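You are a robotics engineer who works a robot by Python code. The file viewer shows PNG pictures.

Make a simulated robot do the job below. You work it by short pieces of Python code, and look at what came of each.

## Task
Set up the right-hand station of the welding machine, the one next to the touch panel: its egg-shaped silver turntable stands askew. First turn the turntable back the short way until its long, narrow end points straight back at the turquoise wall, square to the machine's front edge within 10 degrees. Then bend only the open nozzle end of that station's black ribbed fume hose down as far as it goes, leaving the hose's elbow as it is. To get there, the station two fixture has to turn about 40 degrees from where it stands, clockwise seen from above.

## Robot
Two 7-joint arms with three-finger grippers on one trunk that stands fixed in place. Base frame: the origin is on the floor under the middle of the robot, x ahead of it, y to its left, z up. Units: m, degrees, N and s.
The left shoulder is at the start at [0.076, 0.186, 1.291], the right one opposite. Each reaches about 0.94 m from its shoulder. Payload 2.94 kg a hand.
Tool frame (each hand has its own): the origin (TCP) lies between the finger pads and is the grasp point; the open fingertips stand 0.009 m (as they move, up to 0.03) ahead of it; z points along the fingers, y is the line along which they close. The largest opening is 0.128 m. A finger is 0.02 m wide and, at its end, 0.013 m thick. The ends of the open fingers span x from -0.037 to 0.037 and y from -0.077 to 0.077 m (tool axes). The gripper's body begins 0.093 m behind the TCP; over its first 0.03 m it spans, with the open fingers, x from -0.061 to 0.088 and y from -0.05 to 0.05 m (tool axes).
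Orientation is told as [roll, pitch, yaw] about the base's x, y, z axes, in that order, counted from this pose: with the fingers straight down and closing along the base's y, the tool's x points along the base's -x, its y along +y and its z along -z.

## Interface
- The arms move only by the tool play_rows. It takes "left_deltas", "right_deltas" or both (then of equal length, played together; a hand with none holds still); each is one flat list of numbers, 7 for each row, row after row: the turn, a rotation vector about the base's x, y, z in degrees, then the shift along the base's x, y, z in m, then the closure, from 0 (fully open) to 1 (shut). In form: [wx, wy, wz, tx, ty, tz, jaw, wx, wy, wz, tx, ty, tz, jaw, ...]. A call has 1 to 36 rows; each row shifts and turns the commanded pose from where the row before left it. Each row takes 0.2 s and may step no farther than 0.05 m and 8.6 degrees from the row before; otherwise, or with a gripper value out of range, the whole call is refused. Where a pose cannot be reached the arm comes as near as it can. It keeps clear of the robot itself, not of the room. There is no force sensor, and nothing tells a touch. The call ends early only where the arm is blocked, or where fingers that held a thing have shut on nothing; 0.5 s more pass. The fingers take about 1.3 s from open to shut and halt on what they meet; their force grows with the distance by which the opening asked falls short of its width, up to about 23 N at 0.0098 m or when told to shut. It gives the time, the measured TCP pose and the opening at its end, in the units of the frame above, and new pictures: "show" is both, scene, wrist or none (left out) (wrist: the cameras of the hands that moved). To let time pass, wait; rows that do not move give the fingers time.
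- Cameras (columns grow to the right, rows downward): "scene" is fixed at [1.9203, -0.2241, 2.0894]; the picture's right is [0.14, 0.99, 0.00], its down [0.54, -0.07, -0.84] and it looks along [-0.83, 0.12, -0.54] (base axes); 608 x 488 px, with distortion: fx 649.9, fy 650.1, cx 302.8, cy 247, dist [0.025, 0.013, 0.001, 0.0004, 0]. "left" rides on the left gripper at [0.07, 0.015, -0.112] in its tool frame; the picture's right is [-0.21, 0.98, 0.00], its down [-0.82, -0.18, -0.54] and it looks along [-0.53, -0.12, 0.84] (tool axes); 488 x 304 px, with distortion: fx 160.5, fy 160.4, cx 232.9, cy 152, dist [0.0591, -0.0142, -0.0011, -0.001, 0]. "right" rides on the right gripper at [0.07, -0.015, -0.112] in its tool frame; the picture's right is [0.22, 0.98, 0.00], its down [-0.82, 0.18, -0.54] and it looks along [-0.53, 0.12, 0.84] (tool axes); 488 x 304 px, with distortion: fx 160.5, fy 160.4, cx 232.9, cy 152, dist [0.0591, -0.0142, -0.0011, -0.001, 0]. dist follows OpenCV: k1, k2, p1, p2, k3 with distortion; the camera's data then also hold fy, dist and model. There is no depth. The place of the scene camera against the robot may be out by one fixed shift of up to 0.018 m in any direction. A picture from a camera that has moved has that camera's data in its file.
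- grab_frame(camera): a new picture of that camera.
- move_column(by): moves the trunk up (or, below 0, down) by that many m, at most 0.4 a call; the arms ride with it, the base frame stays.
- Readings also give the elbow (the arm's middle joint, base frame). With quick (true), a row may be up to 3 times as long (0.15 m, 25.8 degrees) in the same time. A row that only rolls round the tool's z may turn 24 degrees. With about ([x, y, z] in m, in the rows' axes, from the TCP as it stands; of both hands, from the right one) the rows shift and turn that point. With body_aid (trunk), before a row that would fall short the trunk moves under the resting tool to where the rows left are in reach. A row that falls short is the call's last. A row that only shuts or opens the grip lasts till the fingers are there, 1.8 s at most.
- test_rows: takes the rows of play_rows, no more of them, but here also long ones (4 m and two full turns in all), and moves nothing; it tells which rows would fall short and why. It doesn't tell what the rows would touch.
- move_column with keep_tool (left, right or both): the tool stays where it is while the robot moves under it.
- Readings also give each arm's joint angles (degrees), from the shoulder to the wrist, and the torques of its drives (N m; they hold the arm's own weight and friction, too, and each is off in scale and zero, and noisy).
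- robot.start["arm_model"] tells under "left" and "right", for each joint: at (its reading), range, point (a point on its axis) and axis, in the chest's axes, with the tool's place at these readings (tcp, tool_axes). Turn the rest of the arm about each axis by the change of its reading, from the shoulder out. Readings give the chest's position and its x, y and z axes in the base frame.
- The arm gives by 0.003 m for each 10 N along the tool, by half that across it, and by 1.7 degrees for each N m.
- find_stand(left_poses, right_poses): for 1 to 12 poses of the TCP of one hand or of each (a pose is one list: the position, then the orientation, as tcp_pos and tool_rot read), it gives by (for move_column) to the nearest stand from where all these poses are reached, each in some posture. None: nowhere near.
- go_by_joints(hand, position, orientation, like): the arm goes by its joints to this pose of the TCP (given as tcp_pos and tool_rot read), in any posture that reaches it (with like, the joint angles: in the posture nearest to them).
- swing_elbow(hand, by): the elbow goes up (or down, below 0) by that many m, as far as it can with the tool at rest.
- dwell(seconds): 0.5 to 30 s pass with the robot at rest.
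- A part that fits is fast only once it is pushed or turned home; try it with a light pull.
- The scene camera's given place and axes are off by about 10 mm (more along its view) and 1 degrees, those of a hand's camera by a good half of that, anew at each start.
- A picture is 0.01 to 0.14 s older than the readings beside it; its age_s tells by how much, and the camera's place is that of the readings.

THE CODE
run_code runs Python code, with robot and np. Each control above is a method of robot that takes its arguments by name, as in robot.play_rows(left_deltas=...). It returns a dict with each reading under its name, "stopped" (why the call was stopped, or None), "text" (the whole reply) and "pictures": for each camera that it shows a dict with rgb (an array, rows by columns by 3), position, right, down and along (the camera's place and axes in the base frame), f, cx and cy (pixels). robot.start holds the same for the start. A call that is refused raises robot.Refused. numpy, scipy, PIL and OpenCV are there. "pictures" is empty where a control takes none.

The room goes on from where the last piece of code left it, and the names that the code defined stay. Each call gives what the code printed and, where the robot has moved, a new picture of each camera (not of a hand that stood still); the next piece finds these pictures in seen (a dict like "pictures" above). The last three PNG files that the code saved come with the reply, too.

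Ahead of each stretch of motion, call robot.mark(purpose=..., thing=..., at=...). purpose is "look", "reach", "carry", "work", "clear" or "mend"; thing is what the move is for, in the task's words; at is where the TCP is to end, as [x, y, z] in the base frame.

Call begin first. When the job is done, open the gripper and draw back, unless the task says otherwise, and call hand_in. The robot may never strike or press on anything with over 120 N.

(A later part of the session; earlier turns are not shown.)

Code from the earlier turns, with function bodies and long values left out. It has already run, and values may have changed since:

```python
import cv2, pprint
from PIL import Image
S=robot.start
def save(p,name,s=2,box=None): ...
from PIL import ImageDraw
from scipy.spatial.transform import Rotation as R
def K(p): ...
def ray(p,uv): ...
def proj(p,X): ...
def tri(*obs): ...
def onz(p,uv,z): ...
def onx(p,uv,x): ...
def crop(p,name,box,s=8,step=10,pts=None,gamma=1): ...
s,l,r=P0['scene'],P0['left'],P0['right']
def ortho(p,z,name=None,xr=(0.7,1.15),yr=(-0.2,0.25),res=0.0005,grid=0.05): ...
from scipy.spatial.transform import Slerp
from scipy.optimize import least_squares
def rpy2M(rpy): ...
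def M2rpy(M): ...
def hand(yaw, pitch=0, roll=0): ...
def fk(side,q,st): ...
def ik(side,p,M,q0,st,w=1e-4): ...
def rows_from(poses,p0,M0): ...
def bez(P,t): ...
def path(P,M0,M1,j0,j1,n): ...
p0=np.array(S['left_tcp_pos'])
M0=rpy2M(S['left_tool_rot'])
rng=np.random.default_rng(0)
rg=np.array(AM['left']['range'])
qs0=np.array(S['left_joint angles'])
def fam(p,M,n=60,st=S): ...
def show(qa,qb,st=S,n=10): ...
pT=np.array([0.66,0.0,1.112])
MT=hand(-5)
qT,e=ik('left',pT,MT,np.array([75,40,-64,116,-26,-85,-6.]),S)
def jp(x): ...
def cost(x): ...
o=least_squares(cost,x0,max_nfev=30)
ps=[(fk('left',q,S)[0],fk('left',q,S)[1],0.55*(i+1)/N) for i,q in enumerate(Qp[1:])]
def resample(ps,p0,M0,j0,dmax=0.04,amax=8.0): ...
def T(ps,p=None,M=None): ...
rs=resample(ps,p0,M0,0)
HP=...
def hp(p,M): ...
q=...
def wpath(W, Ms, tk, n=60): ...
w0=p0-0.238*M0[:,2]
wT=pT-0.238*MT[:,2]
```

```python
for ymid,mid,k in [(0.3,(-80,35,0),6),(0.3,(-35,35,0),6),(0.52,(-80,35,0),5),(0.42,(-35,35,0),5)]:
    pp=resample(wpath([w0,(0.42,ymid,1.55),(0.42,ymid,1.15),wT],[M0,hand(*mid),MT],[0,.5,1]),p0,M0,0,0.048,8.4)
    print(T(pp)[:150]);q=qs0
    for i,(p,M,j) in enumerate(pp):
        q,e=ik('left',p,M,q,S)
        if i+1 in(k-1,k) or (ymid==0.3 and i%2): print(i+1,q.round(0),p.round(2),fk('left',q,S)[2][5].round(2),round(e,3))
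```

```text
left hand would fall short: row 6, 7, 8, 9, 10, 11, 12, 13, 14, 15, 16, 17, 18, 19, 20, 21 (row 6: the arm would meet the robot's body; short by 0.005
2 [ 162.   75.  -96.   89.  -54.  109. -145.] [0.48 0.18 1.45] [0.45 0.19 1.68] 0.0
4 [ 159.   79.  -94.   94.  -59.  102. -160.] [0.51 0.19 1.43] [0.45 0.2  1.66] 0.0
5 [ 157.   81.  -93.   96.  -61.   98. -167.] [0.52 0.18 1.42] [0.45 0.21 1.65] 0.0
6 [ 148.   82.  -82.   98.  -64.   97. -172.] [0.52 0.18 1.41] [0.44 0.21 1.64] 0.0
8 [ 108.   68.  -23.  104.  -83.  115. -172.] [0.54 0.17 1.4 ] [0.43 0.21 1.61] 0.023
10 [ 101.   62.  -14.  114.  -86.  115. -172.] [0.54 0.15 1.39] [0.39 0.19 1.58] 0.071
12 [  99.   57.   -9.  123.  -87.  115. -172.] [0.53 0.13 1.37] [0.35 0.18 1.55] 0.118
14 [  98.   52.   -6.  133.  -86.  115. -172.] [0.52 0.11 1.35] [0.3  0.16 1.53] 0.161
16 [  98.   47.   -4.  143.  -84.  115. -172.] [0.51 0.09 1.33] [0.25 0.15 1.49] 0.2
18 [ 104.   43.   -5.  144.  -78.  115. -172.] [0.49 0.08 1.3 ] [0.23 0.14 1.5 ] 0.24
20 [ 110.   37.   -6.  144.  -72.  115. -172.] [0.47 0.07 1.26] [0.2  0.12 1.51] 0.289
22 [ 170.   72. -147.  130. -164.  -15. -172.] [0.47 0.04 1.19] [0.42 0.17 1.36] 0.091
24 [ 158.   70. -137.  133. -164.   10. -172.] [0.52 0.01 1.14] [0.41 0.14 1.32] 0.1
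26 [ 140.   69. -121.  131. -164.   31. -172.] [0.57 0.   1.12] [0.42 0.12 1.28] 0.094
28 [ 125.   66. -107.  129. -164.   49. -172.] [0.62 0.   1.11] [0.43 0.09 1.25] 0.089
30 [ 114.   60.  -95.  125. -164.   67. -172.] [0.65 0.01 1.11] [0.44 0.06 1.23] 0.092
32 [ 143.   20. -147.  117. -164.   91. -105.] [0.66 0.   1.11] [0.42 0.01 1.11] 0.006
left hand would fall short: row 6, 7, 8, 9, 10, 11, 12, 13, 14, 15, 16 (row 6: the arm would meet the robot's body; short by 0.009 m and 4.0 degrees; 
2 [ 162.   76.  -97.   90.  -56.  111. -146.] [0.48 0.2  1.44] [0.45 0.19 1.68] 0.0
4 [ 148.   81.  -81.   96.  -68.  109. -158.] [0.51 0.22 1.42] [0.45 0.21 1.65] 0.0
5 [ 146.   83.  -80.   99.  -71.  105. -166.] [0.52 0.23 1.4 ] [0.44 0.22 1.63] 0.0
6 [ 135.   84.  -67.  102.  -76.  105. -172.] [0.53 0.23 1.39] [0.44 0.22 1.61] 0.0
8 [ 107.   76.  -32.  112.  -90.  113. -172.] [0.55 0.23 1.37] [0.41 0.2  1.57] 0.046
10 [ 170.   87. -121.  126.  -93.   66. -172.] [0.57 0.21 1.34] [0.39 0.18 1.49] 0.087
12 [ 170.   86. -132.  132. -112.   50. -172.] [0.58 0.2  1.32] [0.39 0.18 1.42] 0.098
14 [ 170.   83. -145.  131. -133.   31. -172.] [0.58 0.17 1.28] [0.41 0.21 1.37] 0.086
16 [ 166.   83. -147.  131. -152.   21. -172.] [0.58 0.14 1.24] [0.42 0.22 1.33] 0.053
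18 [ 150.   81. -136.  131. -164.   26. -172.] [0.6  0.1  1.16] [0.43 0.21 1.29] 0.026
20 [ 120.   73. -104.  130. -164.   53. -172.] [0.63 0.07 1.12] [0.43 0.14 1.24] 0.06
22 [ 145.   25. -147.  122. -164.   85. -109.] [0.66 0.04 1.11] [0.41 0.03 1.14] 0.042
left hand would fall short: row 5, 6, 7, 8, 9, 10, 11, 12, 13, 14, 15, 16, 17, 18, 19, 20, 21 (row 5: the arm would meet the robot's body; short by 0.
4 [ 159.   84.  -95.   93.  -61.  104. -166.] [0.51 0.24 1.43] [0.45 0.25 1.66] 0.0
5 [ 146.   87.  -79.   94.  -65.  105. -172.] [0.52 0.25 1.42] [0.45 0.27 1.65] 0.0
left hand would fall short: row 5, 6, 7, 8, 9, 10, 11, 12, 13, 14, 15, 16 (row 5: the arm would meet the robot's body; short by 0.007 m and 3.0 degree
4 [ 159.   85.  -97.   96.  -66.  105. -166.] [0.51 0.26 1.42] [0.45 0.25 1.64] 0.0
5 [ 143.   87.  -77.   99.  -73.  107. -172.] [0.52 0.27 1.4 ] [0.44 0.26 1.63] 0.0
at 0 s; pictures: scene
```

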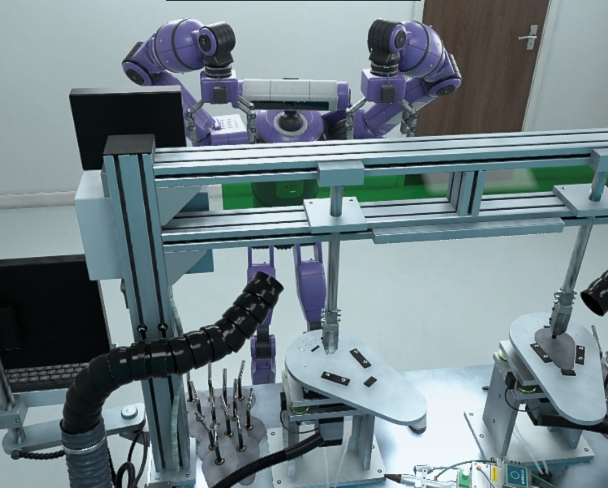

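```python
def jrows(ctrl,n=60,st=S,j0=0,j1=.55):
    out=[]
    for t in np.arange(1,n+1)/n:
        p,M,_=fk('left',bez(ctrl,t),st);out.append((p,R.from_matrix(M).as_matrix(),j0+(j1-j0)*t))
    return out
print(o.x.round(0))
import re,time
cands=[]
t0=time.time()
for k in range(14):
    x=o.x.copy()
    if k==0: x[3]-=5;x[10]-=25
    elif k==1: x[1]-=15;x[8]-=25
    elif k==2: x[4]+=30;x[11]+=40
    elif k==3: x[4]-=30;x[11]-=40
    elif k==4: x[5]-=50;x[12]-=30
    else: x+=rng.normal(0,1,14)*np.array([10,12,10,10,25,20,20]*2)
    pp=resample(jrows([qs0,x[:7],x[7:],qT]),p0,M0,0,0.048,8.4)
    if len(pp)>36: continue
    H=np.vstack([hp(a,b) for a,b,_ in pp]);tx=T(pp)
    cands.append((x,pp));print(k,len(pp),'xhi %.2f'%H[H[:,2]>1.42,0].max(),re.sub(r'(\d+, ){3,}','..',tx)[:150])
    m=re.search(r'\(row (\d+)',tx)
    if m:
        q=qs0
        for p,M,j in pp[:int(m.group(1))]: q,e=ik('left',p,M,q,S)
        print('   ',q.round(0),p.round(2))
print(time.time()-t0)
```

```text
[132. 105. -82. 107. -21.  86. -69.  69. 112. -76. 152. -28.  -3. -37.]
0 30 xhi 0.59 left hand would fall short: row ..30 (row 15: the arm would meet the robot's body; short by 0.019 m and 7.0 degrees; another posture of the arm reache
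    [ 130.   95. -109.  111.  -16.   35.  -68.] [0.58 0.13 1.23]
1 29 xhi 0.59 left hand would fall short: row ..29 (row 11: the arm would meet the robot's body; short by 0.015 m and 6.0 degrees; another posture of the arm reache
    [ 131.   81. -104.  118.  -17.   46.  -76.] [0.44 0.   1.21]
2 31 xhi 0.58 left hand would fall short: row ..31 (row 17: the arm would meet the robot's body; short by 0.015 m and 5.0 degrees; another posture of the arm reache
    [ 129.   95. -108.  122.   10.   36.  -68.] [0.48 0.05 1.26]
3 30 xhi 0.59 left hand would fall short: row ..30 (row 12: the arm would meet the robot's body; short by 0.022 m and 8.0 degrees; another posture of the arm reache
    [ 131.   95. -110.  122.  -45.   31.  -65.] [0.53 0.11 1.17]
4 30 xhi 0.61 left hand would fall short: row ..30 (row 16: the arm would meet the robot's body; short by 0.017 m and 8.0 degrees; another posture of the arm reache
    [124.  96. -99. 121.  -3.  10. -83.] [0.59 0.09 1.28]
5 30 xhi 0.60 left hand would fall short: row ..30 (row 10: the arm would meet the robot's body; short by 0.026 m and 8.0 degrees; another posture of the arm reache
    [ 128.   75. -105.  125.  -24.   58.  -68.] [0.33 0.01 1.14]
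6 30 xhi 0.62 left hand would fall short: row ..30 (row 19: the arm would meet the robot's body; short by 0.018 m and 5.0 degrees; another posture of the arm reache
    [ 128.   94. -104.  115.   25.   25.  -71.] [0.58 0.08 1.32]
7 30 xhi 0.52 left hand would fall short: row ..30 (row 16: the arm would meet the robot's body; short by 0.015 m and 5.0 degrees; another posture of the arm reache
    [ 127.  100. -107.  134.   -6.   31.  -61.] [0.41 0.04 1.21]
8 30 xhi 0.59 left hand would fall short: row ..30 (row 10: the arm would meet the robot's body; short by 0.02 m and 8.0 degrees; another posture of the arm reaches
    [ 127.   87. -105.  124.  -20.   54.  -88.] [0.38 0.05 1.17]
9 30 xhi 0.63 left hand would fall short: row ..26 (row 12: the arm would meet the robot's body; short by 0.011 m and 5.0 degrees; another posture of the arm reache
    [ 130.   92. -104.  100.  -27.   77.  -64.] [0.5  0.19 1.22]
10 30 xhi 0.60 left hand would fall short: row ..30 (row 12: the arm would meet the robot's body; short by 0.035 m and 8.0 degrees; another posture of the arm reache
    [ 127.   93. -107.  116.  -34.   45.  -70.] [0.51 0.12 1.16]
11 31 xhi 0.58 left hand would fall short: row ..31 (row 14: the arm would meet the robot's body; short by 0.007 m and 3.0 degrees; another posture of the arm reache
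    [ 126.  104. -107.  122.   -9.   52.  -82.] [0.44 0.13 1.22]
12 29 xhi 0.58 left hand would fall short: row ..29 (row 16: the arm would meet the robot's body; short by 0.025 m and 8.0 degrees; another posture of the arm reache
    [ 126.   88. -101.  124.   -2.   18.  -63.] [0.51 0.   1.24]
13 29 xhi 0.52 left hand would fall short: row ..29 (row 15: the arm would meet the robot's body; short by 0.004 m and 2.0 degrees; another posture of the arm reache
    [130.  92. -98. 130.   3.  16. -74.] [ 0.47 -0.01  1.31]
8.569892644882202
at 0 s; pictures: scene
```

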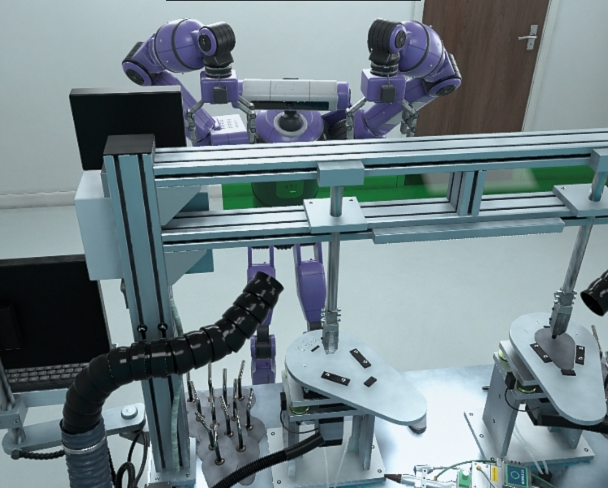

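```python
print('tray corner',tri((r,(141,94)),(l,(75,121))))
crop(r,'a.png',(0,40,200,230),5,20);crop(l,'b.png',(0,100,160,290),5,20)
qr0=np.array(S['right_joint angles']);pr0=np.array(S['right_tcp_pos']);Mr0=rpy2M(S['right_tool_rot'])
print(fk('right',qr0,S))
for roll in (0,180):
    Q=[]
    for i in range(40):
        q,e=ik('right',np.array((0.68,-0.07,1.11)),hand(15,0,roll),rng.uniform(rg[:,0],rg[:,1]),S)
        if e<1e-3: Q.append(q)
    Q.sort(key=lambda q:(q[5]>0,q[0]));print(roll)
    for q in Q[::2]: print(q.round(0),fk('right',q,S)[2][3].round(2))
```

```text
tray corner (array([ 0.5131, -0.5335,  0.9048]), [0.0011, 0.0011])
(array([ 0.35668568, -0.20702161,  1.441839  ]), array([[-1.00002745e+00, -2.67773908e-05,  2.55280449e-04],
       [ 2.21961641e-05,  1.00000037e+00,  4.12849861e-04],
       [-2.55550811e-04,  3.88557742e-04, -1.00002700e+00]]), array([[ 0.05491888, -0.124304  ,  1.25551   ],
       [ 0.06319186, -0.19680667,  1.25388521],
       [ 0.07132525, -0.26380748,  1.3396845 ],
       [ 0.1128425 , -0.40221335,  1.55187772],
       [ 0.19393234, -0.35158596,  1.61020449],
       [ 0.35661298, -0.20714844,  1.67982222],
       [ 0.35668073, -0.20714222,  1.62478283]]))
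0
[ 37.   3.  -0. 118.   7. -42.  87.] [ 0.19 -0.19  0.91]
[ 37.   1.   1. 118.   8. -42.  84.] [ 0.18 -0.17  0.91]
[ 37.   9.  -5. 118.   3. -41.  97.] [ 0.19 -0.22  0.91]
[ 41. -21.  18. 119.  19. -48.  51.] [ 0.17 -0.05  0.94]
[ 43.  33. -22. 119. -12. -44. 136.] [ 0.24 -0.35  0.97]
[ 55.  52. -43. 119. -22. -51. 168.] [ 0.29 -0.43  1.07]
[  72.   62.  -66.  120.  -25.  -59. -172.] [ 0.33 -0.44  1.16]
[  74.   63.  -69.  120.  -25.  -60. -170.] [ 0.33 -0.44  1.17]
[  88.   65.  -86.  120.  -26.  -64. -159.] [ 0.35 -0.43  1.23]
[ 134.   45. -147.  119.  -17.  -83. -114.] [ 0.41 -0.27  1.42]
[  39.  -14.   12.  118. -164.   46. -119.] [ 0.17 -0.09  0.92]
[  39.  -14.   12.  118. -164.   46. -119.] [ 0.17 -0.09  0.92]
[ 46.  39. -27. 119. 164.  46. -34.] [ 0.25 -0.38  1.  ]
[ 56.  53. -44. 119. 158.  52. -11.] [ 0.29 -0.43  1.07]
[ 102.   64. -104.  120.  154.   69.   32.] [ 0.37 -0.41  1.28]
180
[ 37.   3.  -0. 118.   7. -42. -93.] [ 0.19 -0.19  0.91]
[ 39.  19. -11. 118.  -4. -42. -67.] [ 0.21 -0.28  0.93]
[  39.  -13.   12.  118.   16.  -46. -118.] [ 0.17 -0.09  0.92]
[ 40.  24. -15. 119.  -7. -42. -59.] [ 0.22 -0.31  0.94]
[ 40.  27. -17. 119.  -9. -42. -54.] [ 0.22 -0.32  0.95]
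[  42.  -23.   20.  119.   20.  -49. -132.] [ 0.17 -0.04  0.94]
[ 52.  49. -38. 119. -21. -50. -18.] [ 0.28 -0.41  1.05]
[  39.  -14.   12.  118. -164.   46.   62.] [ 0.17 -0.09  0.92]
[  42.  -23.   20.  119. -160.   49.   48.] [ 0.17 -0.04  0.94]
[ 46.  39. -27. 119. 164.  46. 146.] [ 0.25 -0.38  1.  ]
[ 46.  40. -28. 119. 164.  46. 147.] [ 0.25 -0.38  1.  ]
[  97.   65.  -97.  120.  154.   67. -152.] [ 0.37 -0.42  1.26]
at 0 s; pictures: a.png, b.png
```

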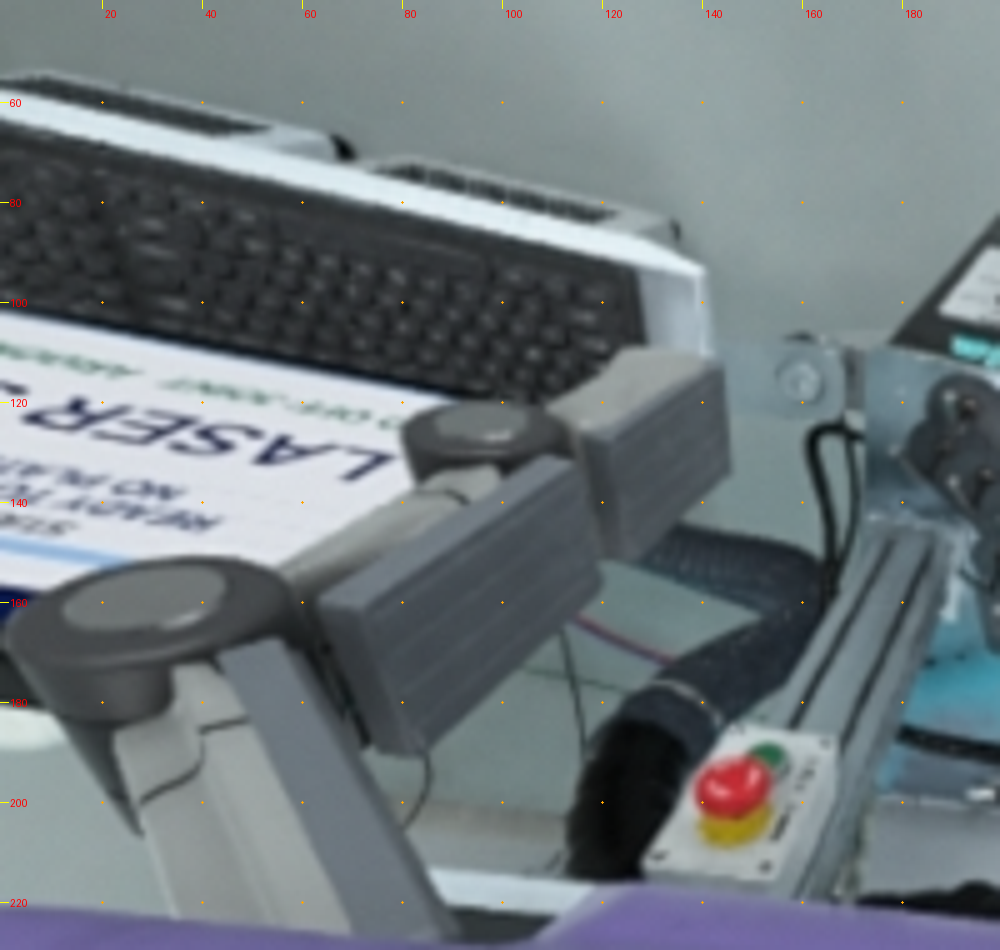

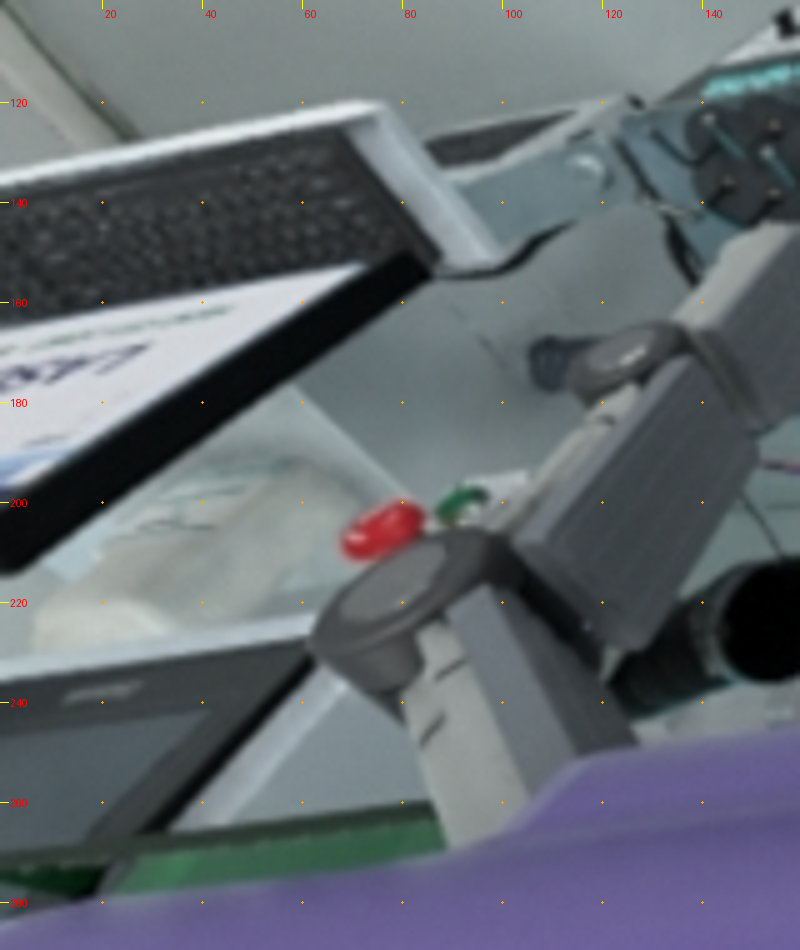

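```python
def jrows(ctrl,n=60,st=S,j0=0,j1=.55,side='right'):
    out=[]
    for t in np.arange(1,n+1)/n:
        p,M,_=fk(side,bez(ctrl,t),st);out.append((p,R.from_matrix(M).as_matrix(),j0+(j1-j0)*t))
    return out
def TR(ps,p=None,M=None): 
    return re.sub(r'(\d+, ){3,}','..',robot.test_rows(right_deltas=rows_from(ps,pr0 if p is None else p,Mr0 if M is None else M))['text'])
pT=np.array([0.65,-0.085,1.12]);plans={}
N=16;ts=np.linspace(0,1,N+1)
ref=np.array([bez([pr0,(0.38,-0.18,1.25),(0.5,-0.12,1.12),pT],t) for t in ts])
for roll,seed in [(0,[39,19,-11,118,-4,-42,113]),(180,[40,24,-15,119,-7,-42,-59])]:
    qT,e=ik('right',pT,hand(20,0,roll),np.array(seed,float),S)
    def cost(x):
        Qp=np.array([bez([qr0,x[:7],x[7:],qT],t) for t in ts]);F=[fk('right',q,S) for q in Qp]
        P=np.array([f[0] for f in F])
        rot=np.array([R.from_matrix(b[1]@a[1].T).as_rotvec() for a,b in zip(F,F[1:])])
        return np.r_[3*(P-ref).ravel(),np.radians(np.diff(Qp,axis=0)).ravel(),2*rot.ravel(),0.05*np.maximum(0,Qp[:,3]-135)]
    oo=least_squares(cost,np.r_[qr0+(qT-qr0)/3,qr0+(qT-qr0)*2/3],max_nfev=30)
    ctrl=[qr0,oo.x[:7],oo.x[7:],qT]
    pp=resample(jrows(ctrl),pr0,Mr0,0,0.045,8.3);plans[roll]=(ctrl,pp)
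    H=np.vstack([hp(a,b) for a,b,_ in pp]);print(roll,len(pp),'xhi',H[H[:,2]>1.42,0].max(),TR(pp[:36]))
    for t in np.linspace(0,1,9):
        q=bez(ctrl,t);p,M,pts=fk('right',q,S);print(q.round(0),'tcp',p.round(2),'z',M[:,2].round(2),'wr',pts[5].round(2),'el',pts[3].round(2))
    q=qr0
    for i,(p,M,j) in enumerate(pp):
        q,e=ik('right',p,M,q,S)
        if i%4==3 or i==len(pp)-1: print('  sim',i+1,q.round(0),fk('right',q,S)[2][3].round(2),round(e,3))
```

```text
0 41 xhi 0.5207923769532086 right hand would fall short: row ..36 (row 22: joint 1, 2, 6 at its end (1 is at the shoulder); short by 0.005 m and 2.0 degrees; another posture of the arm reaches the last pose; with body_aid the robot looks for a place from which the rows are in reach)
[  23.  143.   39.   96.  -31.  108. -138.] tcp [ 0.36 -0.21  1.44] z [ 0.  0. -1.] wr [ 0.36 -0.21  1.68] el [ 0.11 -0.4   1.55]
[  35.  121.   14.  105.  -15.  108. -105.] tcp [ 0.31 -0.25  1.36] z [-0.4   0.45 -0.8 ] wr [ 0.4  -0.36  1.55] el [ 0.11 -0.5   1.45]
[ 39.  96.  -1. 109.  -5. 104. -73.] tcp [ 0.31 -0.24  1.3 ] z [-0.63  0.72 -0.3 ] wr [ 0.46 -0.41  1.37] el [ 0.16 -0.55  1.3 ]
[ 37.  72.  -9. 109.   0.  95. -42.] tcp [ 0.34 -0.2   1.26] z [-0.63  0.74  0.25] wr [ 0.49 -0.37  1.2 ] el [ 0.19 -0.52  1.14]
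[ 33.  49. -10. 107.   2.  81. -12.] tcp [ 0.4  -0.15  1.23] z [-0.36  0.64  0.68] wr [ 0.48 -0.3   1.07] el [ 0.18 -0.45  1.01]
[ 29.  31.  -9. 106.   3.  61.  18.] tcp [ 0.48 -0.12  1.2 ] z [0.08 0.49 0.87] wr [ 0.46 -0.24  1.  ] el [ 0.15 -0.36  0.94]
[ 26.  19.  -7. 107.   3.  35.  49.] tcp [ 0.57 -0.11  1.15] z [0.54 0.37 0.75] wr [ 0.44 -0.2   0.97] el [ 0.13 -0.3   0.91]
[ 27.  17.  -7. 112.   3.   1.  80.] tcp [ 0.64 -0.1   1.11] z [0.85 0.33 0.41] wr [ 0.44 -0.18  1.01] el [ 0.13 -0.28  0.91]
[ 36.  27. -11. 124.   6. -41. 113.] tcp [ 0.65 -0.08  1.12] z [0.94 0.34 0.  ] wr [ 0.43 -0.17  1.12] el [ 0.19 -0.33  0.94]
  sim 4 [  27.  127.   28.  102.  -21.  109. -113.] [ 0.12 -0.48  1.48] 0.0
  sim 8 [ 26. 111.  19. 107. -12. 107. -92.] [ 0.13 -0.53  1.39] 0.0
  sim 12 [  3. 121.  12. 107.   8. 104. -98.] [ 0.15 -0.51  1.42] 0.0
  sim 16 [ -31.  137.   21.  104.   28.  112. -100.] [ 0.25 -0.45  1.43] 0.0
  sim 20 [-59. 144.  41. 101.  43. 115. -79.] [ 0.3  -0.43  1.36] 0.0
  sim 24 [-66. 147.  45. 104.  63. 114. -54.] [ 0.32 -0.42  1.33] 0.032
  sim 28 [-66. 147.  44. 111.  85. 109. -24.] [ 0.32 -0.42  1.33] 0.068
  sim 32 [-66. 147.  45. 115. 105.  98.   5.] [ 0.32 -0.42  1.33] 0.08
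  sim 36 [-66. 147.  50. 116. 122.  82.  30.] [ 0.32 -0.42  1.33] 0.069
  sim 40 [-66. 147.  59. 117. 141.  65.  45.] [ 0.32 -0.42  1.34] 0.026
  sim 41 [-66. 147.  63. 119. 150.  62.  44.] [ 0.32 -0.42  1.34] 0.008
180 28 xhi 0.5130605560926822 right hand would fall short: row 28 (row 28: joint 1, 2 at its end (1 is at the shoulder); short by 0.015 m and 8.0 degrees; another posture of the arm reaches the last pose; with body_aid the robot looks for a place from which the rows are in reach)
[  23.  143.   39.   96.  -31.  108. -138.] tcp [ 0.36 -0.21  1.44] z [ 0.  0. -1.] wr [ 0.36 -0.21  1.68] el [ 0.11 -0.4   1.55]
[  21.  134.   28.  103.  -21.   96. -123.] tcp [ 0.37 -0.2   1.37] z [-0.16  0.33 -0.93] wr [ 0.4  -0.28  1.59] el [ 0.12 -0.45  1.51]
[  21.  123.   18.  109.  -14.   82. -110.] tcp [ 0.38 -0.19  1.31] z [-0.2   0.66 -0.73] wr [ 0.43 -0.35  1.48] el [ 0.13 -0.5   1.45]
[ 20. 110.   7. 115.  -8.  66. -99.] tcp [ 0.41 -0.17  1.25] z [-0.11  0.89 -0.44] wr [ 0.44 -0.38  1.36] el [ 0.13 -0.54  1.37]
[ 21.  96.  -2. 119.  -5.  49. -90.] tcp [ 0.45 -0.15  1.21] z [ 0.1   0.98 -0.15] wr [ 0.42 -0.39  1.25] el [ 0.13 -0.55  1.28]
[ 22.  80.  -9. 123.  -3.  30. -81.] tcp [ 0.49 -0.13  1.17] z [0.36 0.93 0.07] wr [ 0.41 -0.35  1.16] el [ 0.13 -0.55  1.18]
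[ 25.  64. -14. 125.  -1.   8. -73.] tcp [ 0.55 -0.11  1.15] z [0.61 0.77 0.17] wr [ 0.4 -0.3  1.1] el [ 0.14 -0.51  1.08]
[ 30.  48. -16. 125.   0. -15. -66.] tcp [ 0.6  -0.1   1.13] z [0.82 0.56 0.15] wr [ 0.41 -0.23  1.09] el [ 0.16 -0.44  1.  ]
[ 37.  32. -14. 124.   2. -40. -59.] tcp [ 0.65 -0.08  1.12] z [ 0.94  0.34 -0.  ] wr [ 0.43 -0.17  1.12] el [ 0.2  -0.36  0.95]
  sim 4 [  20.  131.   29.  104.  -20.   94. -120.] [ 0.13 -0.46  1.5 ] 0.0
  sim 8 [  19.  119.   17.  110.  -13.   79. -107.] [ 0.13 -0.51  1.43] 0.0
  sim 12 [  13.  109.    9.  116.   -3.   61. -100.] [ 0.13 -0.54  1.36] 0.0
  sim 16 [ 23.  93.  -9. 121.   3.  41. -92.] [ 0.14 -0.55  1.26] 0.0
  sim 20 [ 25.  74. -16. 124.  11.  17. -88.] [ 0.14 -0.53  1.14] 0.0
  sim 24 [ 28.  49. -14. 125.  14. -11. -83.] [ 0.15 -0.45  1.01] 0.0
  sim 28 [ 35.  24.  -9. 124.   8. -41. -72.] [ 0.19 -0.31  0.93] 0.0
at 0 s; pictures: scene
```

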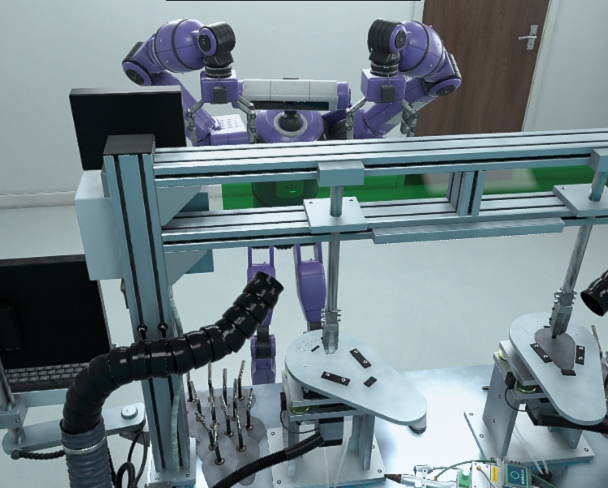

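```python
def lin(qa,qb,side='right',st=S,v=False):
    F=[fk(side,qa+(qb-qa)*t,st) for t in np.linspace(0,1,21)]
    H=np.vstack([hp(f[0],f[1]) for f in F]);P=np.array([f[0] for f in F])
    u=(P[-1]-P[0]);L=np.linalg.norm(u);u/=L;dev=np.linalg.norm(P-P[0]-np.clip((P-P[0])@u,0,L)[:,None]*u,axis=1).max()
    rot=sum(np.degrees(R.from_matrix(b[1]@a[1].T).magnitude()) for a,b in zip(F,F[1:]))
    if v:
        for f in F[::2]: print('tcp',f[0].round(2),'z',f[1][:,2].round(2),'wr',f[2][5].round(2),'el',f[2][3].round(2))
    return 'xhi %.2f xmax %.2f y %.2f %.2f zmin %.2f dev %.2f rot %d'%(H[H[:,2]>1.42,0].max(),H[:,0].max(),H[:,1].min(),H[:,1].max(),P[:,2].min(),dev,rot)
for roll,dq in ((0,180),(180,0)):
  for yaw,pos in [(20,(0.65,-0.095,1.12)),(30,(0.66,-0.135,1.12)),(20,(0.6,-0.11,1.14))]:
    for seed in ([37,3,0,118,7,-42,-93],[40,24,-15,119,-7,-42,-59],[52,49,-38,119,-21,-50,-18]):
        sd=np.array(seed,float);sd[6]+=dq
        q,e=ik('right',np.array(pos),hand(yaw,0,roll),sd,S)
        print(roll,yaw,pos,q.round(0),lin(qr0,q),fk('right',q,S)[2][3].round(2))
```

```text
0 20 (0.65, -0.095, 1.12) [ 34.  11.   1. 124.  19. -44.  87.] xhi 0.61 xmax 0.71 y -0.53 -0.04 zmin 1.12 dev 0.20 rot 400 [ 0.17 -0.24  0.91]
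0 20 (0.65, -0.095, 1.12) [ 36.  33. -13. 124.   3. -40. 122.] xhi 0.63 xmax 0.71 y -0.51 -0.04 zmin 1.12 dev 0.15 rot 401 [ 0.2  -0.36  0.96]
0 20 (0.65, -0.095, 1.12) [ 47.  57. -35. 125. -17. -43. 164.] xhi 0.59 xmax 0.71 y -0.49 -0.04 zmin 1.12 dev 0.12 rot 407 [ 0.25 -0.46  1.07]
0 30 (0.66, -0.135, 1.12) [ 34.  28.   3. 118.  46. -38.  79.] xhi 0.63 xmax 0.72 y -0.53 -0.10 zmin 1.12 dev 0.22 rot 399 [ 0.18 -0.34  0.94]
0 30 (0.66, -0.135, 1.12) [ 36.  53. -16. 118.  18. -22. 127.] xhi 0.62 xmax 0.72 y -0.50 -0.10 zmin 1.12 dev 0.13 rot 396 [ 0.2  -0.46  1.04]
0 30 (0.66, -0.135, 1.12) [ 43.  66. -30. 119. -14. -21. 170.] xhi 0.59 xmax 0.71 y -0.50 -0.10 zmin 1.12 dev 0.09 rot 403 [ 0.22 -0.5   1.11]
0 20 (0.6, -0.11, 1.14) [ 29.  12.   3. 134.  20. -50.  88.] xhi 0.59 xmax 0.67 y -0.51 -0.05 zmin 1.14 dev 0.17 rot 399 [ 0.15 -0.25  0.9 ]
0 20 (0.6, -0.11, 1.14) [ 31.  36. -10. 134.   5. -44. 122.] xhi 0.60 xmax 0.67 y -0.48 -0.05 zmin 1.14 dev 0.12 rot 399 [ 0.17 -0.38  0.96]
0 20 (0.6, -0.11, 1.14) [ 42.  63. -32. 135. -16. -48. 165.] xhi 0.58 xmax 0.67 y -0.46 -0.05 zmin 1.14 dev 0.10 rot 406 [ 0.22 -0.49  1.09]
180 20 (0.65, -0.095, 1.12) [ 34.  11.   1. 124.  19. -44. -93.] xhi 0.62 xmax 0.71 y -0.53 -0.06 zmin 1.12 dev 0.20 rot 263 [ 0.17 -0.24  0.91]
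180 20 (0.65, -0.095, 1.12) [ 36.  33. -13. 124.   3. -40. -58.] xhi 0.62 xmax 0.71 y -0.51 -0.06 zmin 1.12 dev 0.15 rot 250 [ 0.2  -0.36  0.96]
180 20 (0.65, -0.095, 1.12) [ 47.  57. -35. 125. -17. -43. -16.] xhi 0.59 xmax 0.71 y -0.49 -0.06 zmin 1.12 dev 0.12 rot 245 [ 0.25 -0.46  1.07]
180 30 (0.66, -0.135, 1.12) [  34.   28.    3.  118.   46.  -38. -101.] xhi 0.65 xmax 0.72 y -0.53 -0.10 zmin 1.12 dev 0.22 rot 264 [ 0.18 -0.34  0.94]
180 30 (0.66, -0.135, 1.12) [ 36.  53. -16. 118.  18. -22. -53.] xhi 0.61 xmax 0.71 y -0.50 -0.10 zmin 1.12 dev 0.13 rot 242 [ 0.2  -0.46  1.04]
180 30 (0.66, -0.135, 1.12) [ 43.  66. -30. 119. -14. -21. -10.] xhi 0.57 xmax 0.71 y -0.50 -0.10 zmin 1.12 dev 0.09 rot 238 [ 0.22 -0.5   1.11]
180 20 (0.6, -0.11, 1.14) [ 29.  12.   2. 134.  20. -50. -92.] xhi 0.60 xmax 0.67 y -0.51 -0.07 zmin 1.14 dev 0.17 rot 261 [ 0.15 -0.25  0.9 ]
180 20 (0.6, -0.11, 1.14) [ 31.  36. -10. 134.   5. -44. -58.] xhi 0.60 xmax 0.67 y -0.48 -0.07 zmin 1.14 dev 0.12 rot 249 [ 0.17 -0.38  0.96]
180 20 (0.6, -0.11, 1.14) [ 42.  63. -32. 135. -16. -48. -15.] xhi 0.55 xmax 0.67 y -0.46 -0.07 zmin 1.14 dev 0.10 rot 244 [ 0.22 -0.49  1.09]
at 0 s; pictures: none, as the robot has not moved
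```

```python
for x in (0.6,0.65,0.7,0.75):
    print(x,onx(l,(5,236.5),x),onx(l,(60,227.5),x),onx(r,(92,221),x),onx(r,(108,223),x),onx(s,(186,146),x),onx(s,(83,169),x))
def boxd(P,lo,hi): return np.linalg.norm(np.maximum(0,np.maximum(np.array(lo)-P,P-np.array(hi))),axis=1).min()
OB={'shield':((0.54,-0.24,1.43),(0.8,0.8,1.52)),'panel':((0.66,-0.55,1.28),(0.8,-0.25,1.65)),'mon':((0.42,-1.2,0.85),(0.75,-0.52,1.35)),'estop':((0.69,-0.44,1.12),(0.8,-0.35,1.28))}
def clear(F):
    Pts=np.vstack([[f[2][3]+(f[2][5]-f[2][3])*t for t in np.linspace(0,1,6)]+[f[2][5]+(f[0]-f[2][5])*t for t in np.linspace(0,.85,6)] for f in F])
    return {k:round(boxd(Pts,*v)-0.08,3) for k,v in OB.items()}
for yaw,pos,seed in [(20,(0.6,-0.11,1.14),[42,63,-32,135,-16,-48,-15]),(20,(0.58,-0.11,1.13),[42,63,-32,135,-16,-48,-15]),(30,(0.57,-0.1,1.13),[42,63,-32,135,-16,-48,-15]),(25,(0.57,-0.11,1.12),[38,50,-22,135,-10,-48,-35])]:
    q,e=ik('right',np.array(pos),hand(yaw,0,180),np.array(seed,float),S)
    print(yaw,pos,q.round(0),lin(qr0,q,v=(yaw==25)),clear([fk('right',qr0+(q-qr0)*t,S) for t in np.linspace(0,1,21)]))
```

```text
0.6 [ 0.6    -0.3047  1.3943] [ 0.6    -0.1878  1.3929] [ 0.6    -0.412   1.3706] [ 0.6    -0.3855  1.3715] [ 0.6    -0.2962  1.5151] [ 0.6    -0.5182  1.4749]
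0.65 [ 0.65   -0.4202  1.3507] [ 0.65   -0.2758  1.349 ] [ 0.65   -0.4422  1.3413] [ 0.65   -0.4115  1.3423] [ 0.65   -0.2935  1.5369] [ 0.65   -0.5071  1.4982]
0.7 [ 0.7    -0.5358  1.307 ] [ 0.7    -0.3638  1.305 ] [ 0.7    -0.4724  1.312 ] [ 0.7    -0.4375  1.3131] [ 0.7    -0.2908  1.5586] [ 0.7    -0.496   1.5214]
0.75 [ 0.75   -0.6513  1.2634] [ 0.75   -0.4518  1.2611] [ 0.75   -0.5026  1.2826] [ 0.75   -0.4635  1.2838] [ 0.75   -0.288   1.5804] [ 0.75   -0.4848  1.5447]
20 (0.6, -0.11, 1.14) [ 42.  63. -32. 135. -16. -48. -15.] xhi 0.55 xmax 0.67 y -0.46 -0.07 zmin 1.14 dev 0.10 rot 244 {'shield': np.float64(-0.009), 'panel': np.float64(0.018), 'mon': np.float64(0.038), 'estop': np.float64(0.108)}
20 (0.58, -0.11, 1.13) [ 39.  62. -32. 138. -19. -48. -14.] xhi 0.54 xmax 0.66 y -0.46 -0.07 zmin 1.13 dev 0.09 rot 243 {'shield': np.float64(-0.002), 'panel': np.float64(0.032), 'mon': np.float64(0.04), 'estop': np.float64(0.118)}
30 (0.57, -0.1, 1.13) [ 37.  67. -29. 136. -17. -34. -12.] xhi 0.53 xmax 0.65 y -0.46 -0.06 zmin 1.13 dev 0.08 rot 237 {'shield': np.float64(0.008), 'panel': np.float64(0.05), 'mon': np.float64(0.041), 'estop': np.float64(0.13)}
tcp [ 0.36 -0.21  1.44] z [ 0.  0. -1.] wr [ 0.36 -0.21  1.68] el [ 0.11 -0.4   1.55]
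tcp [ 0.4 -0.2  1.4] z [ 0.06  0.29 -0.96] wr [ 0.38 -0.27  1.63] el [ 0.12 -0.45  1.51]
tcp [ 0.43 -0.2   1.38] z [ 0.13  0.55 -0.83] wr [ 0.4  -0.33  1.57] el [ 0.12 -0.49  1.47]
tcp [ 0.47 -0.19  1.35] z [ 0.21  0.74 -0.64] wr [ 0.42 -0.36  1.5 ] el [ 0.13 -0.52  1.42]
tcp [ 0.5  -0.18  1.33] z [ 0.31  0.86 -0.41] wr [ 0.43 -0.38  1.43] el [ 0.13 -0.54  1.36]
tcp [ 0.53 -0.18  1.31] z [ 0.42  0.89 -0.19] wr [ 0.43 -0.39  1.36] el [ 0.14 -0.55  1.31]
tcp [ 0.55 -0.17  1.29] z [ 0.54  0.84 -0.01] wr [ 0.43 -0.37  1.29] el [ 0.14 -0.55  1.25]
tcp [ 0.57 -0.17  1.26] z [0.66 0.74 0.11] wr [ 0.42 -0.35  1.23] el [ 0.15 -0.55  1.19]
tcp [ 0.59 -0.16  1.21] z [0.77 0.62 0.15] wr [ 0.4  -0.31  1.18] el [ 0.15 -0.53  1.13]
tcp [ 0.58 -0.14  1.17] z [0.86 0.5  0.11] wr [ 0.38 -0.26  1.14] el [ 0.16 -0.5   1.08]
tcp [ 0.57 -0.11  1.12] z [ 0.91  0.42 -0.  ] wr [ 0.35 -0.21  1.12] el [ 0.16 -0.47  1.03]
25 (0.57, -0.11, 1.12) [ 29.  54. -20. 136.  -8. -37. -32.] xhi 0.53 xmax 0.65 y -0.47 -0.07 zmin 1.12 dev 0.08 rot 240 {'shield': np.float64(0.01), 'panel': np.float64(0.046), 'mon': np.float64(0.032), 'estop': np.float64(0.127)}
at 0 s; pictures: none, as the robot has not moved
```

```python
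robot.mark(purpose='reach',thing='egg-shaped silver turntable',at=[0.785,-0.048,1.105])
st=robot.go_by_joints(hand='right',position=[0.57,-0.11,1.12],orientation=[float(x) for x in M2rpy(hand(25,0,180))],like=[float(x) for x in q])
print(st['text'])
def grab():
    return {c:robot.grab_frame(camera=c)['pictures'][c] for c in ('scene','left','right')}
P1=grab();save(P1['right'],'r.png',3)
```

```text
t: 4.0
left_tcp_pos: [0.457, 0.1707, 1.4686]
left_tool_rot: [0.0, 0.0, 0.0]
left_finger_gap: 0.128
left_joint angles: [164.3, 71.5, -98.7, 83.7, -46.9, 115.1, -129.7]
left_joint torques: [14.1, -2.64, 7.05, -4.52, -0.06, 0.06, 0.14]
left_elbow: [0.2512, 0.3851, 1.542]
right_tcp_pos: [0.5696, -0.1096, 1.1198]
right_tool_rot: [-90.1, 0.0, 115.0]
right_finger_gap: 0.1281
right_joint angles: [43.9, 72.7, -42.2, 137.2, -28.3, -44.5, 2.6]
right_joint torques: [13.73, 11.04, 9.0, 4.75, -1.22, -0.16, -0.09]
right_elbow: [0.2083, -0.5166, 1.1422]
trunk travel left (down, up): [-0.469, 0.079]
chest position: [0.0363, 0.0013, 1.2632]
chest axes: [[0.9274, 0.0, -0.374], [0.0, 1.0, 0.0001], [0.374, 0.0, 0.9274]]
at 4 s; pictures: scene, right, r.png
```

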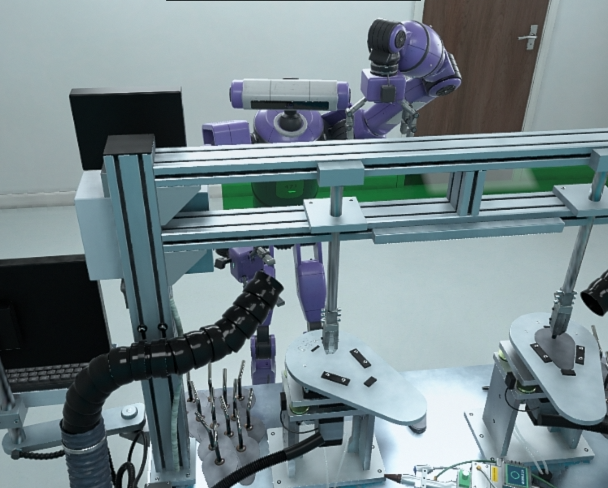

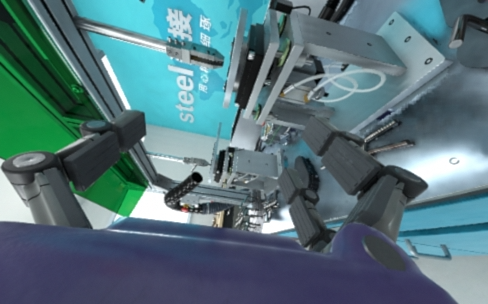

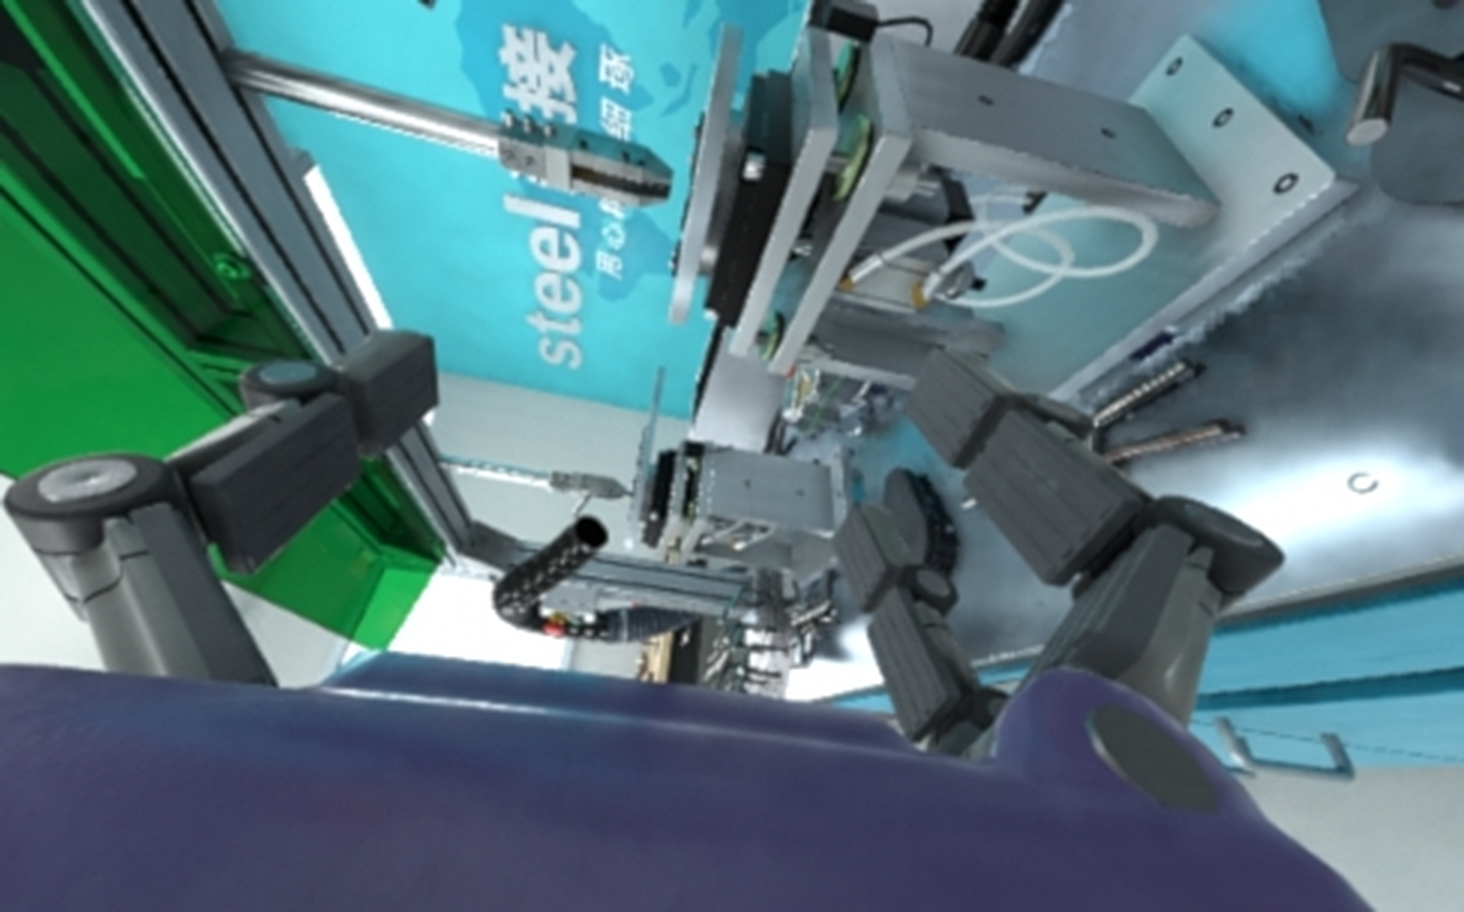

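```python
r1=P1['right'];print(r1['position'])
def virt(p,yaw,pitch,f,name=None,W=1100,H=800,pts=None,gamma=1):
    Rm=(R.from_euler('z',yaw,degrees=True)*R.from_euler('y',pitch,degrees=True)).as_matrix()
    al,ri,do=Rm[:,0],-Rm[:,1],-Rm[:,2]
    U,V=np.meshgrid(np.arange(W)-W/2,np.arange(H)-H/2)
    c=al+U[...,None]/f*ri+V[...,None]/f*do
    zz=np.maximum(c@p['along'],1e-3)
    a=c@p['right']/zz;b=c@p['down']/zz;k1,k2,p1,p2,k3=p['dist'];r2=np.minimum(a*a+b*b,4);ff=1+k1*r2+k2*r2*r2
    u=(a*ff+2*p1*a*b+p2*(r2+2*a*a))*p['f']+p['cx'];v=(b*ff+p1*(r2+2*b*b)+2*p2*a*b)*p['fy']+p['cy']
    o=cv2.remap(p['rgb'],u.astype(np.float32),v.astype(np.float32),cv2.INTER_CUBIC)
    o=(255*(o/255.)**gamma).astype(np.uint8)
    vp=dict(rgb=o,position=p['position'],right=ri,down=do,along=al,f=f,fy=f,cx=W/2,cy=H/2,dist=np.zeros(5))
    if name:
        im=Image.fromarray(o);d=ImageDraw.Draw(im)
        if pts is not None:
            for x,y in proj(vp,pts): d.ellipse([x-2,y-2,x+2,y+2],fill='red')
        im.save(name)
    return vp
C=np.array([0.865,-0.019,1.11])
circ=lambda c,rad,n=36:np.array([c+rad*np.array([np.cos(a),np.sin(a),0]) for a in np.linspace(0,2*np.pi,n,endpoint=False)])
v1=virt(r1,32,0,1100,'a.png',pts=np.vstack([circ(C,0.1),[[0.8647,-0.0188,1.1242],[0.8102,-0.1181,1.0332],[0.81,0.08,1.0332]]]))
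save(P1['left'],'l.png',3)
```

```text
[ 0.4969 -0.2197  1.136 ]
at 4 s; pictures: a.png, l.png
```

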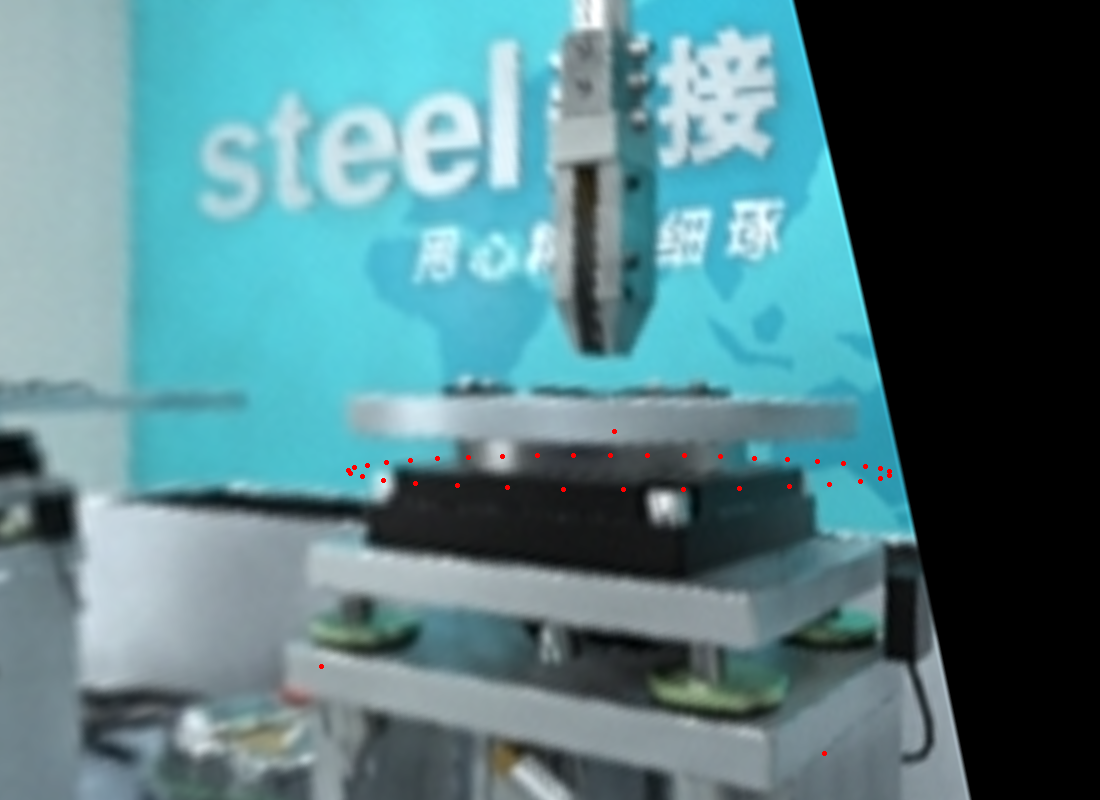

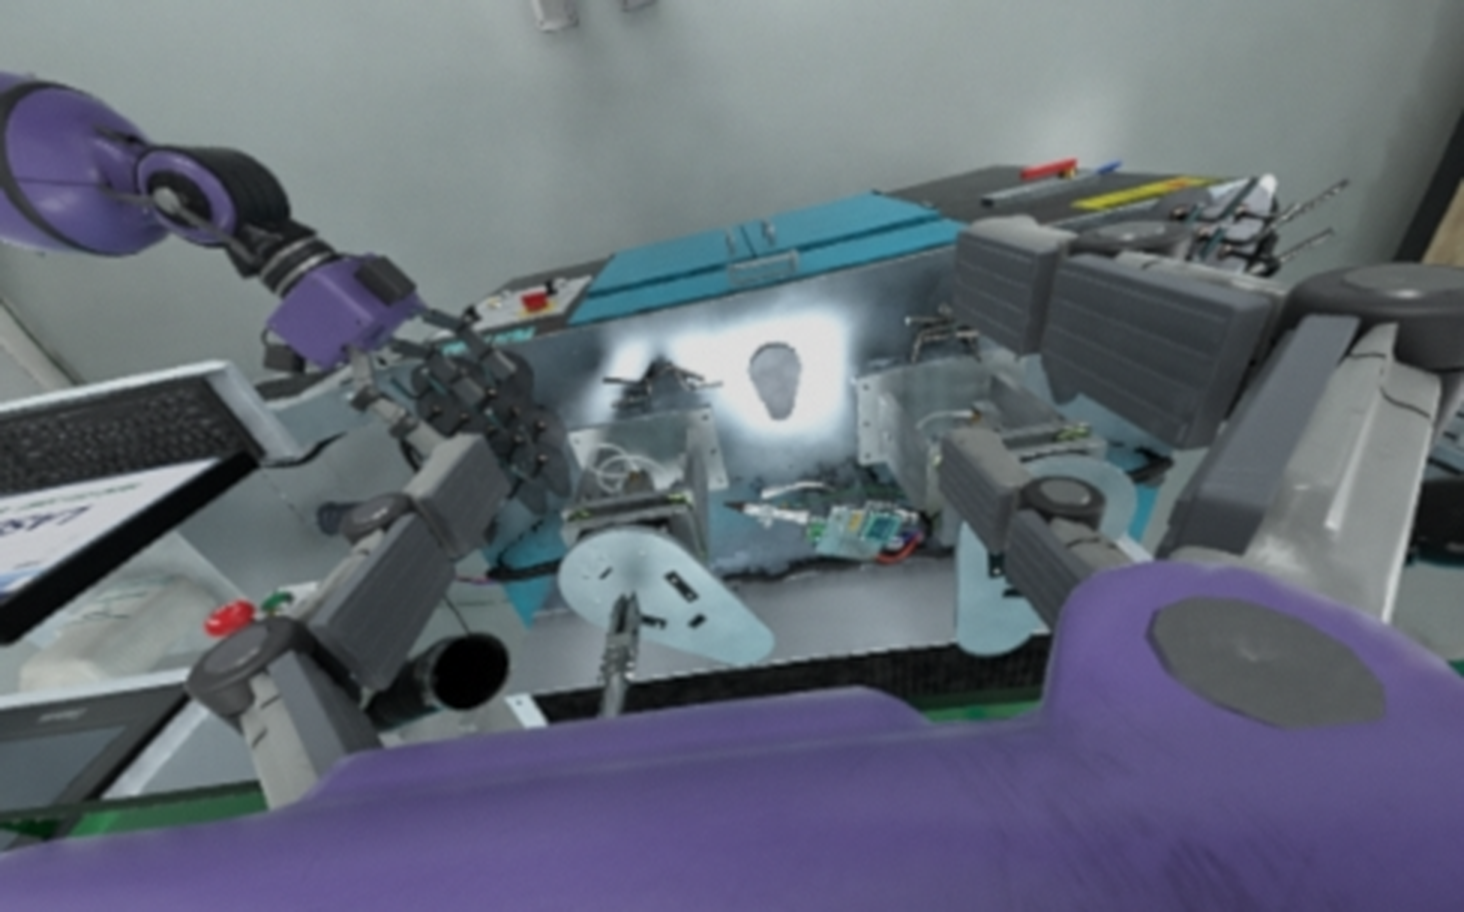

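```python
def tool(st,side='right'): return np.array(st[side+'_tcp_pos']),rpy2M(st[side+'_tool_rot'])
FT=np.array([[.01,-.064,.009],[-.01,-.064,.009],[.01,-.077,.009],[.037,.064,.009],[.017,.064,.009],[.037,.077,.009],[-.017,.064,.009],[-.037,.064,.009],[-.017,.077,.009]])
p,M=tool(S);crop(r,'a.png',(100,95,350,215),6,pts=proj(r,p+FT@M.T));print(proj(r,p+FT@M.T).round(1))
p,M=tool(S,'left');crop(l,'b.png',(120,60,370,190),6,pts=proj(l,p+FT@M.T));print(proj(l,p+FT@M.T).round(1))
crop(s,'c.png',(250,350,400,488),7)
```

```text
[[155.1 120.7]
 [156.2 142.3]
 [137.4 117.2]
 [319.8 121.6]
 [307.9 143.1]
 [335.  124.7]
 [291.8 172.7]
 [284.  187.1]
 [304.3 174.9]]
[[158.5 150. ]
 [168.4 167.5]
 [144.5 152.6]
 [311.6  84.1]
 [310.1 111.9]
 [332.   79.2]
 [308.3 149.2]
 [307.6 166.9]
 [324.3 146.4]]
at 4 s; pictures: a.png, b.png, c.png
```

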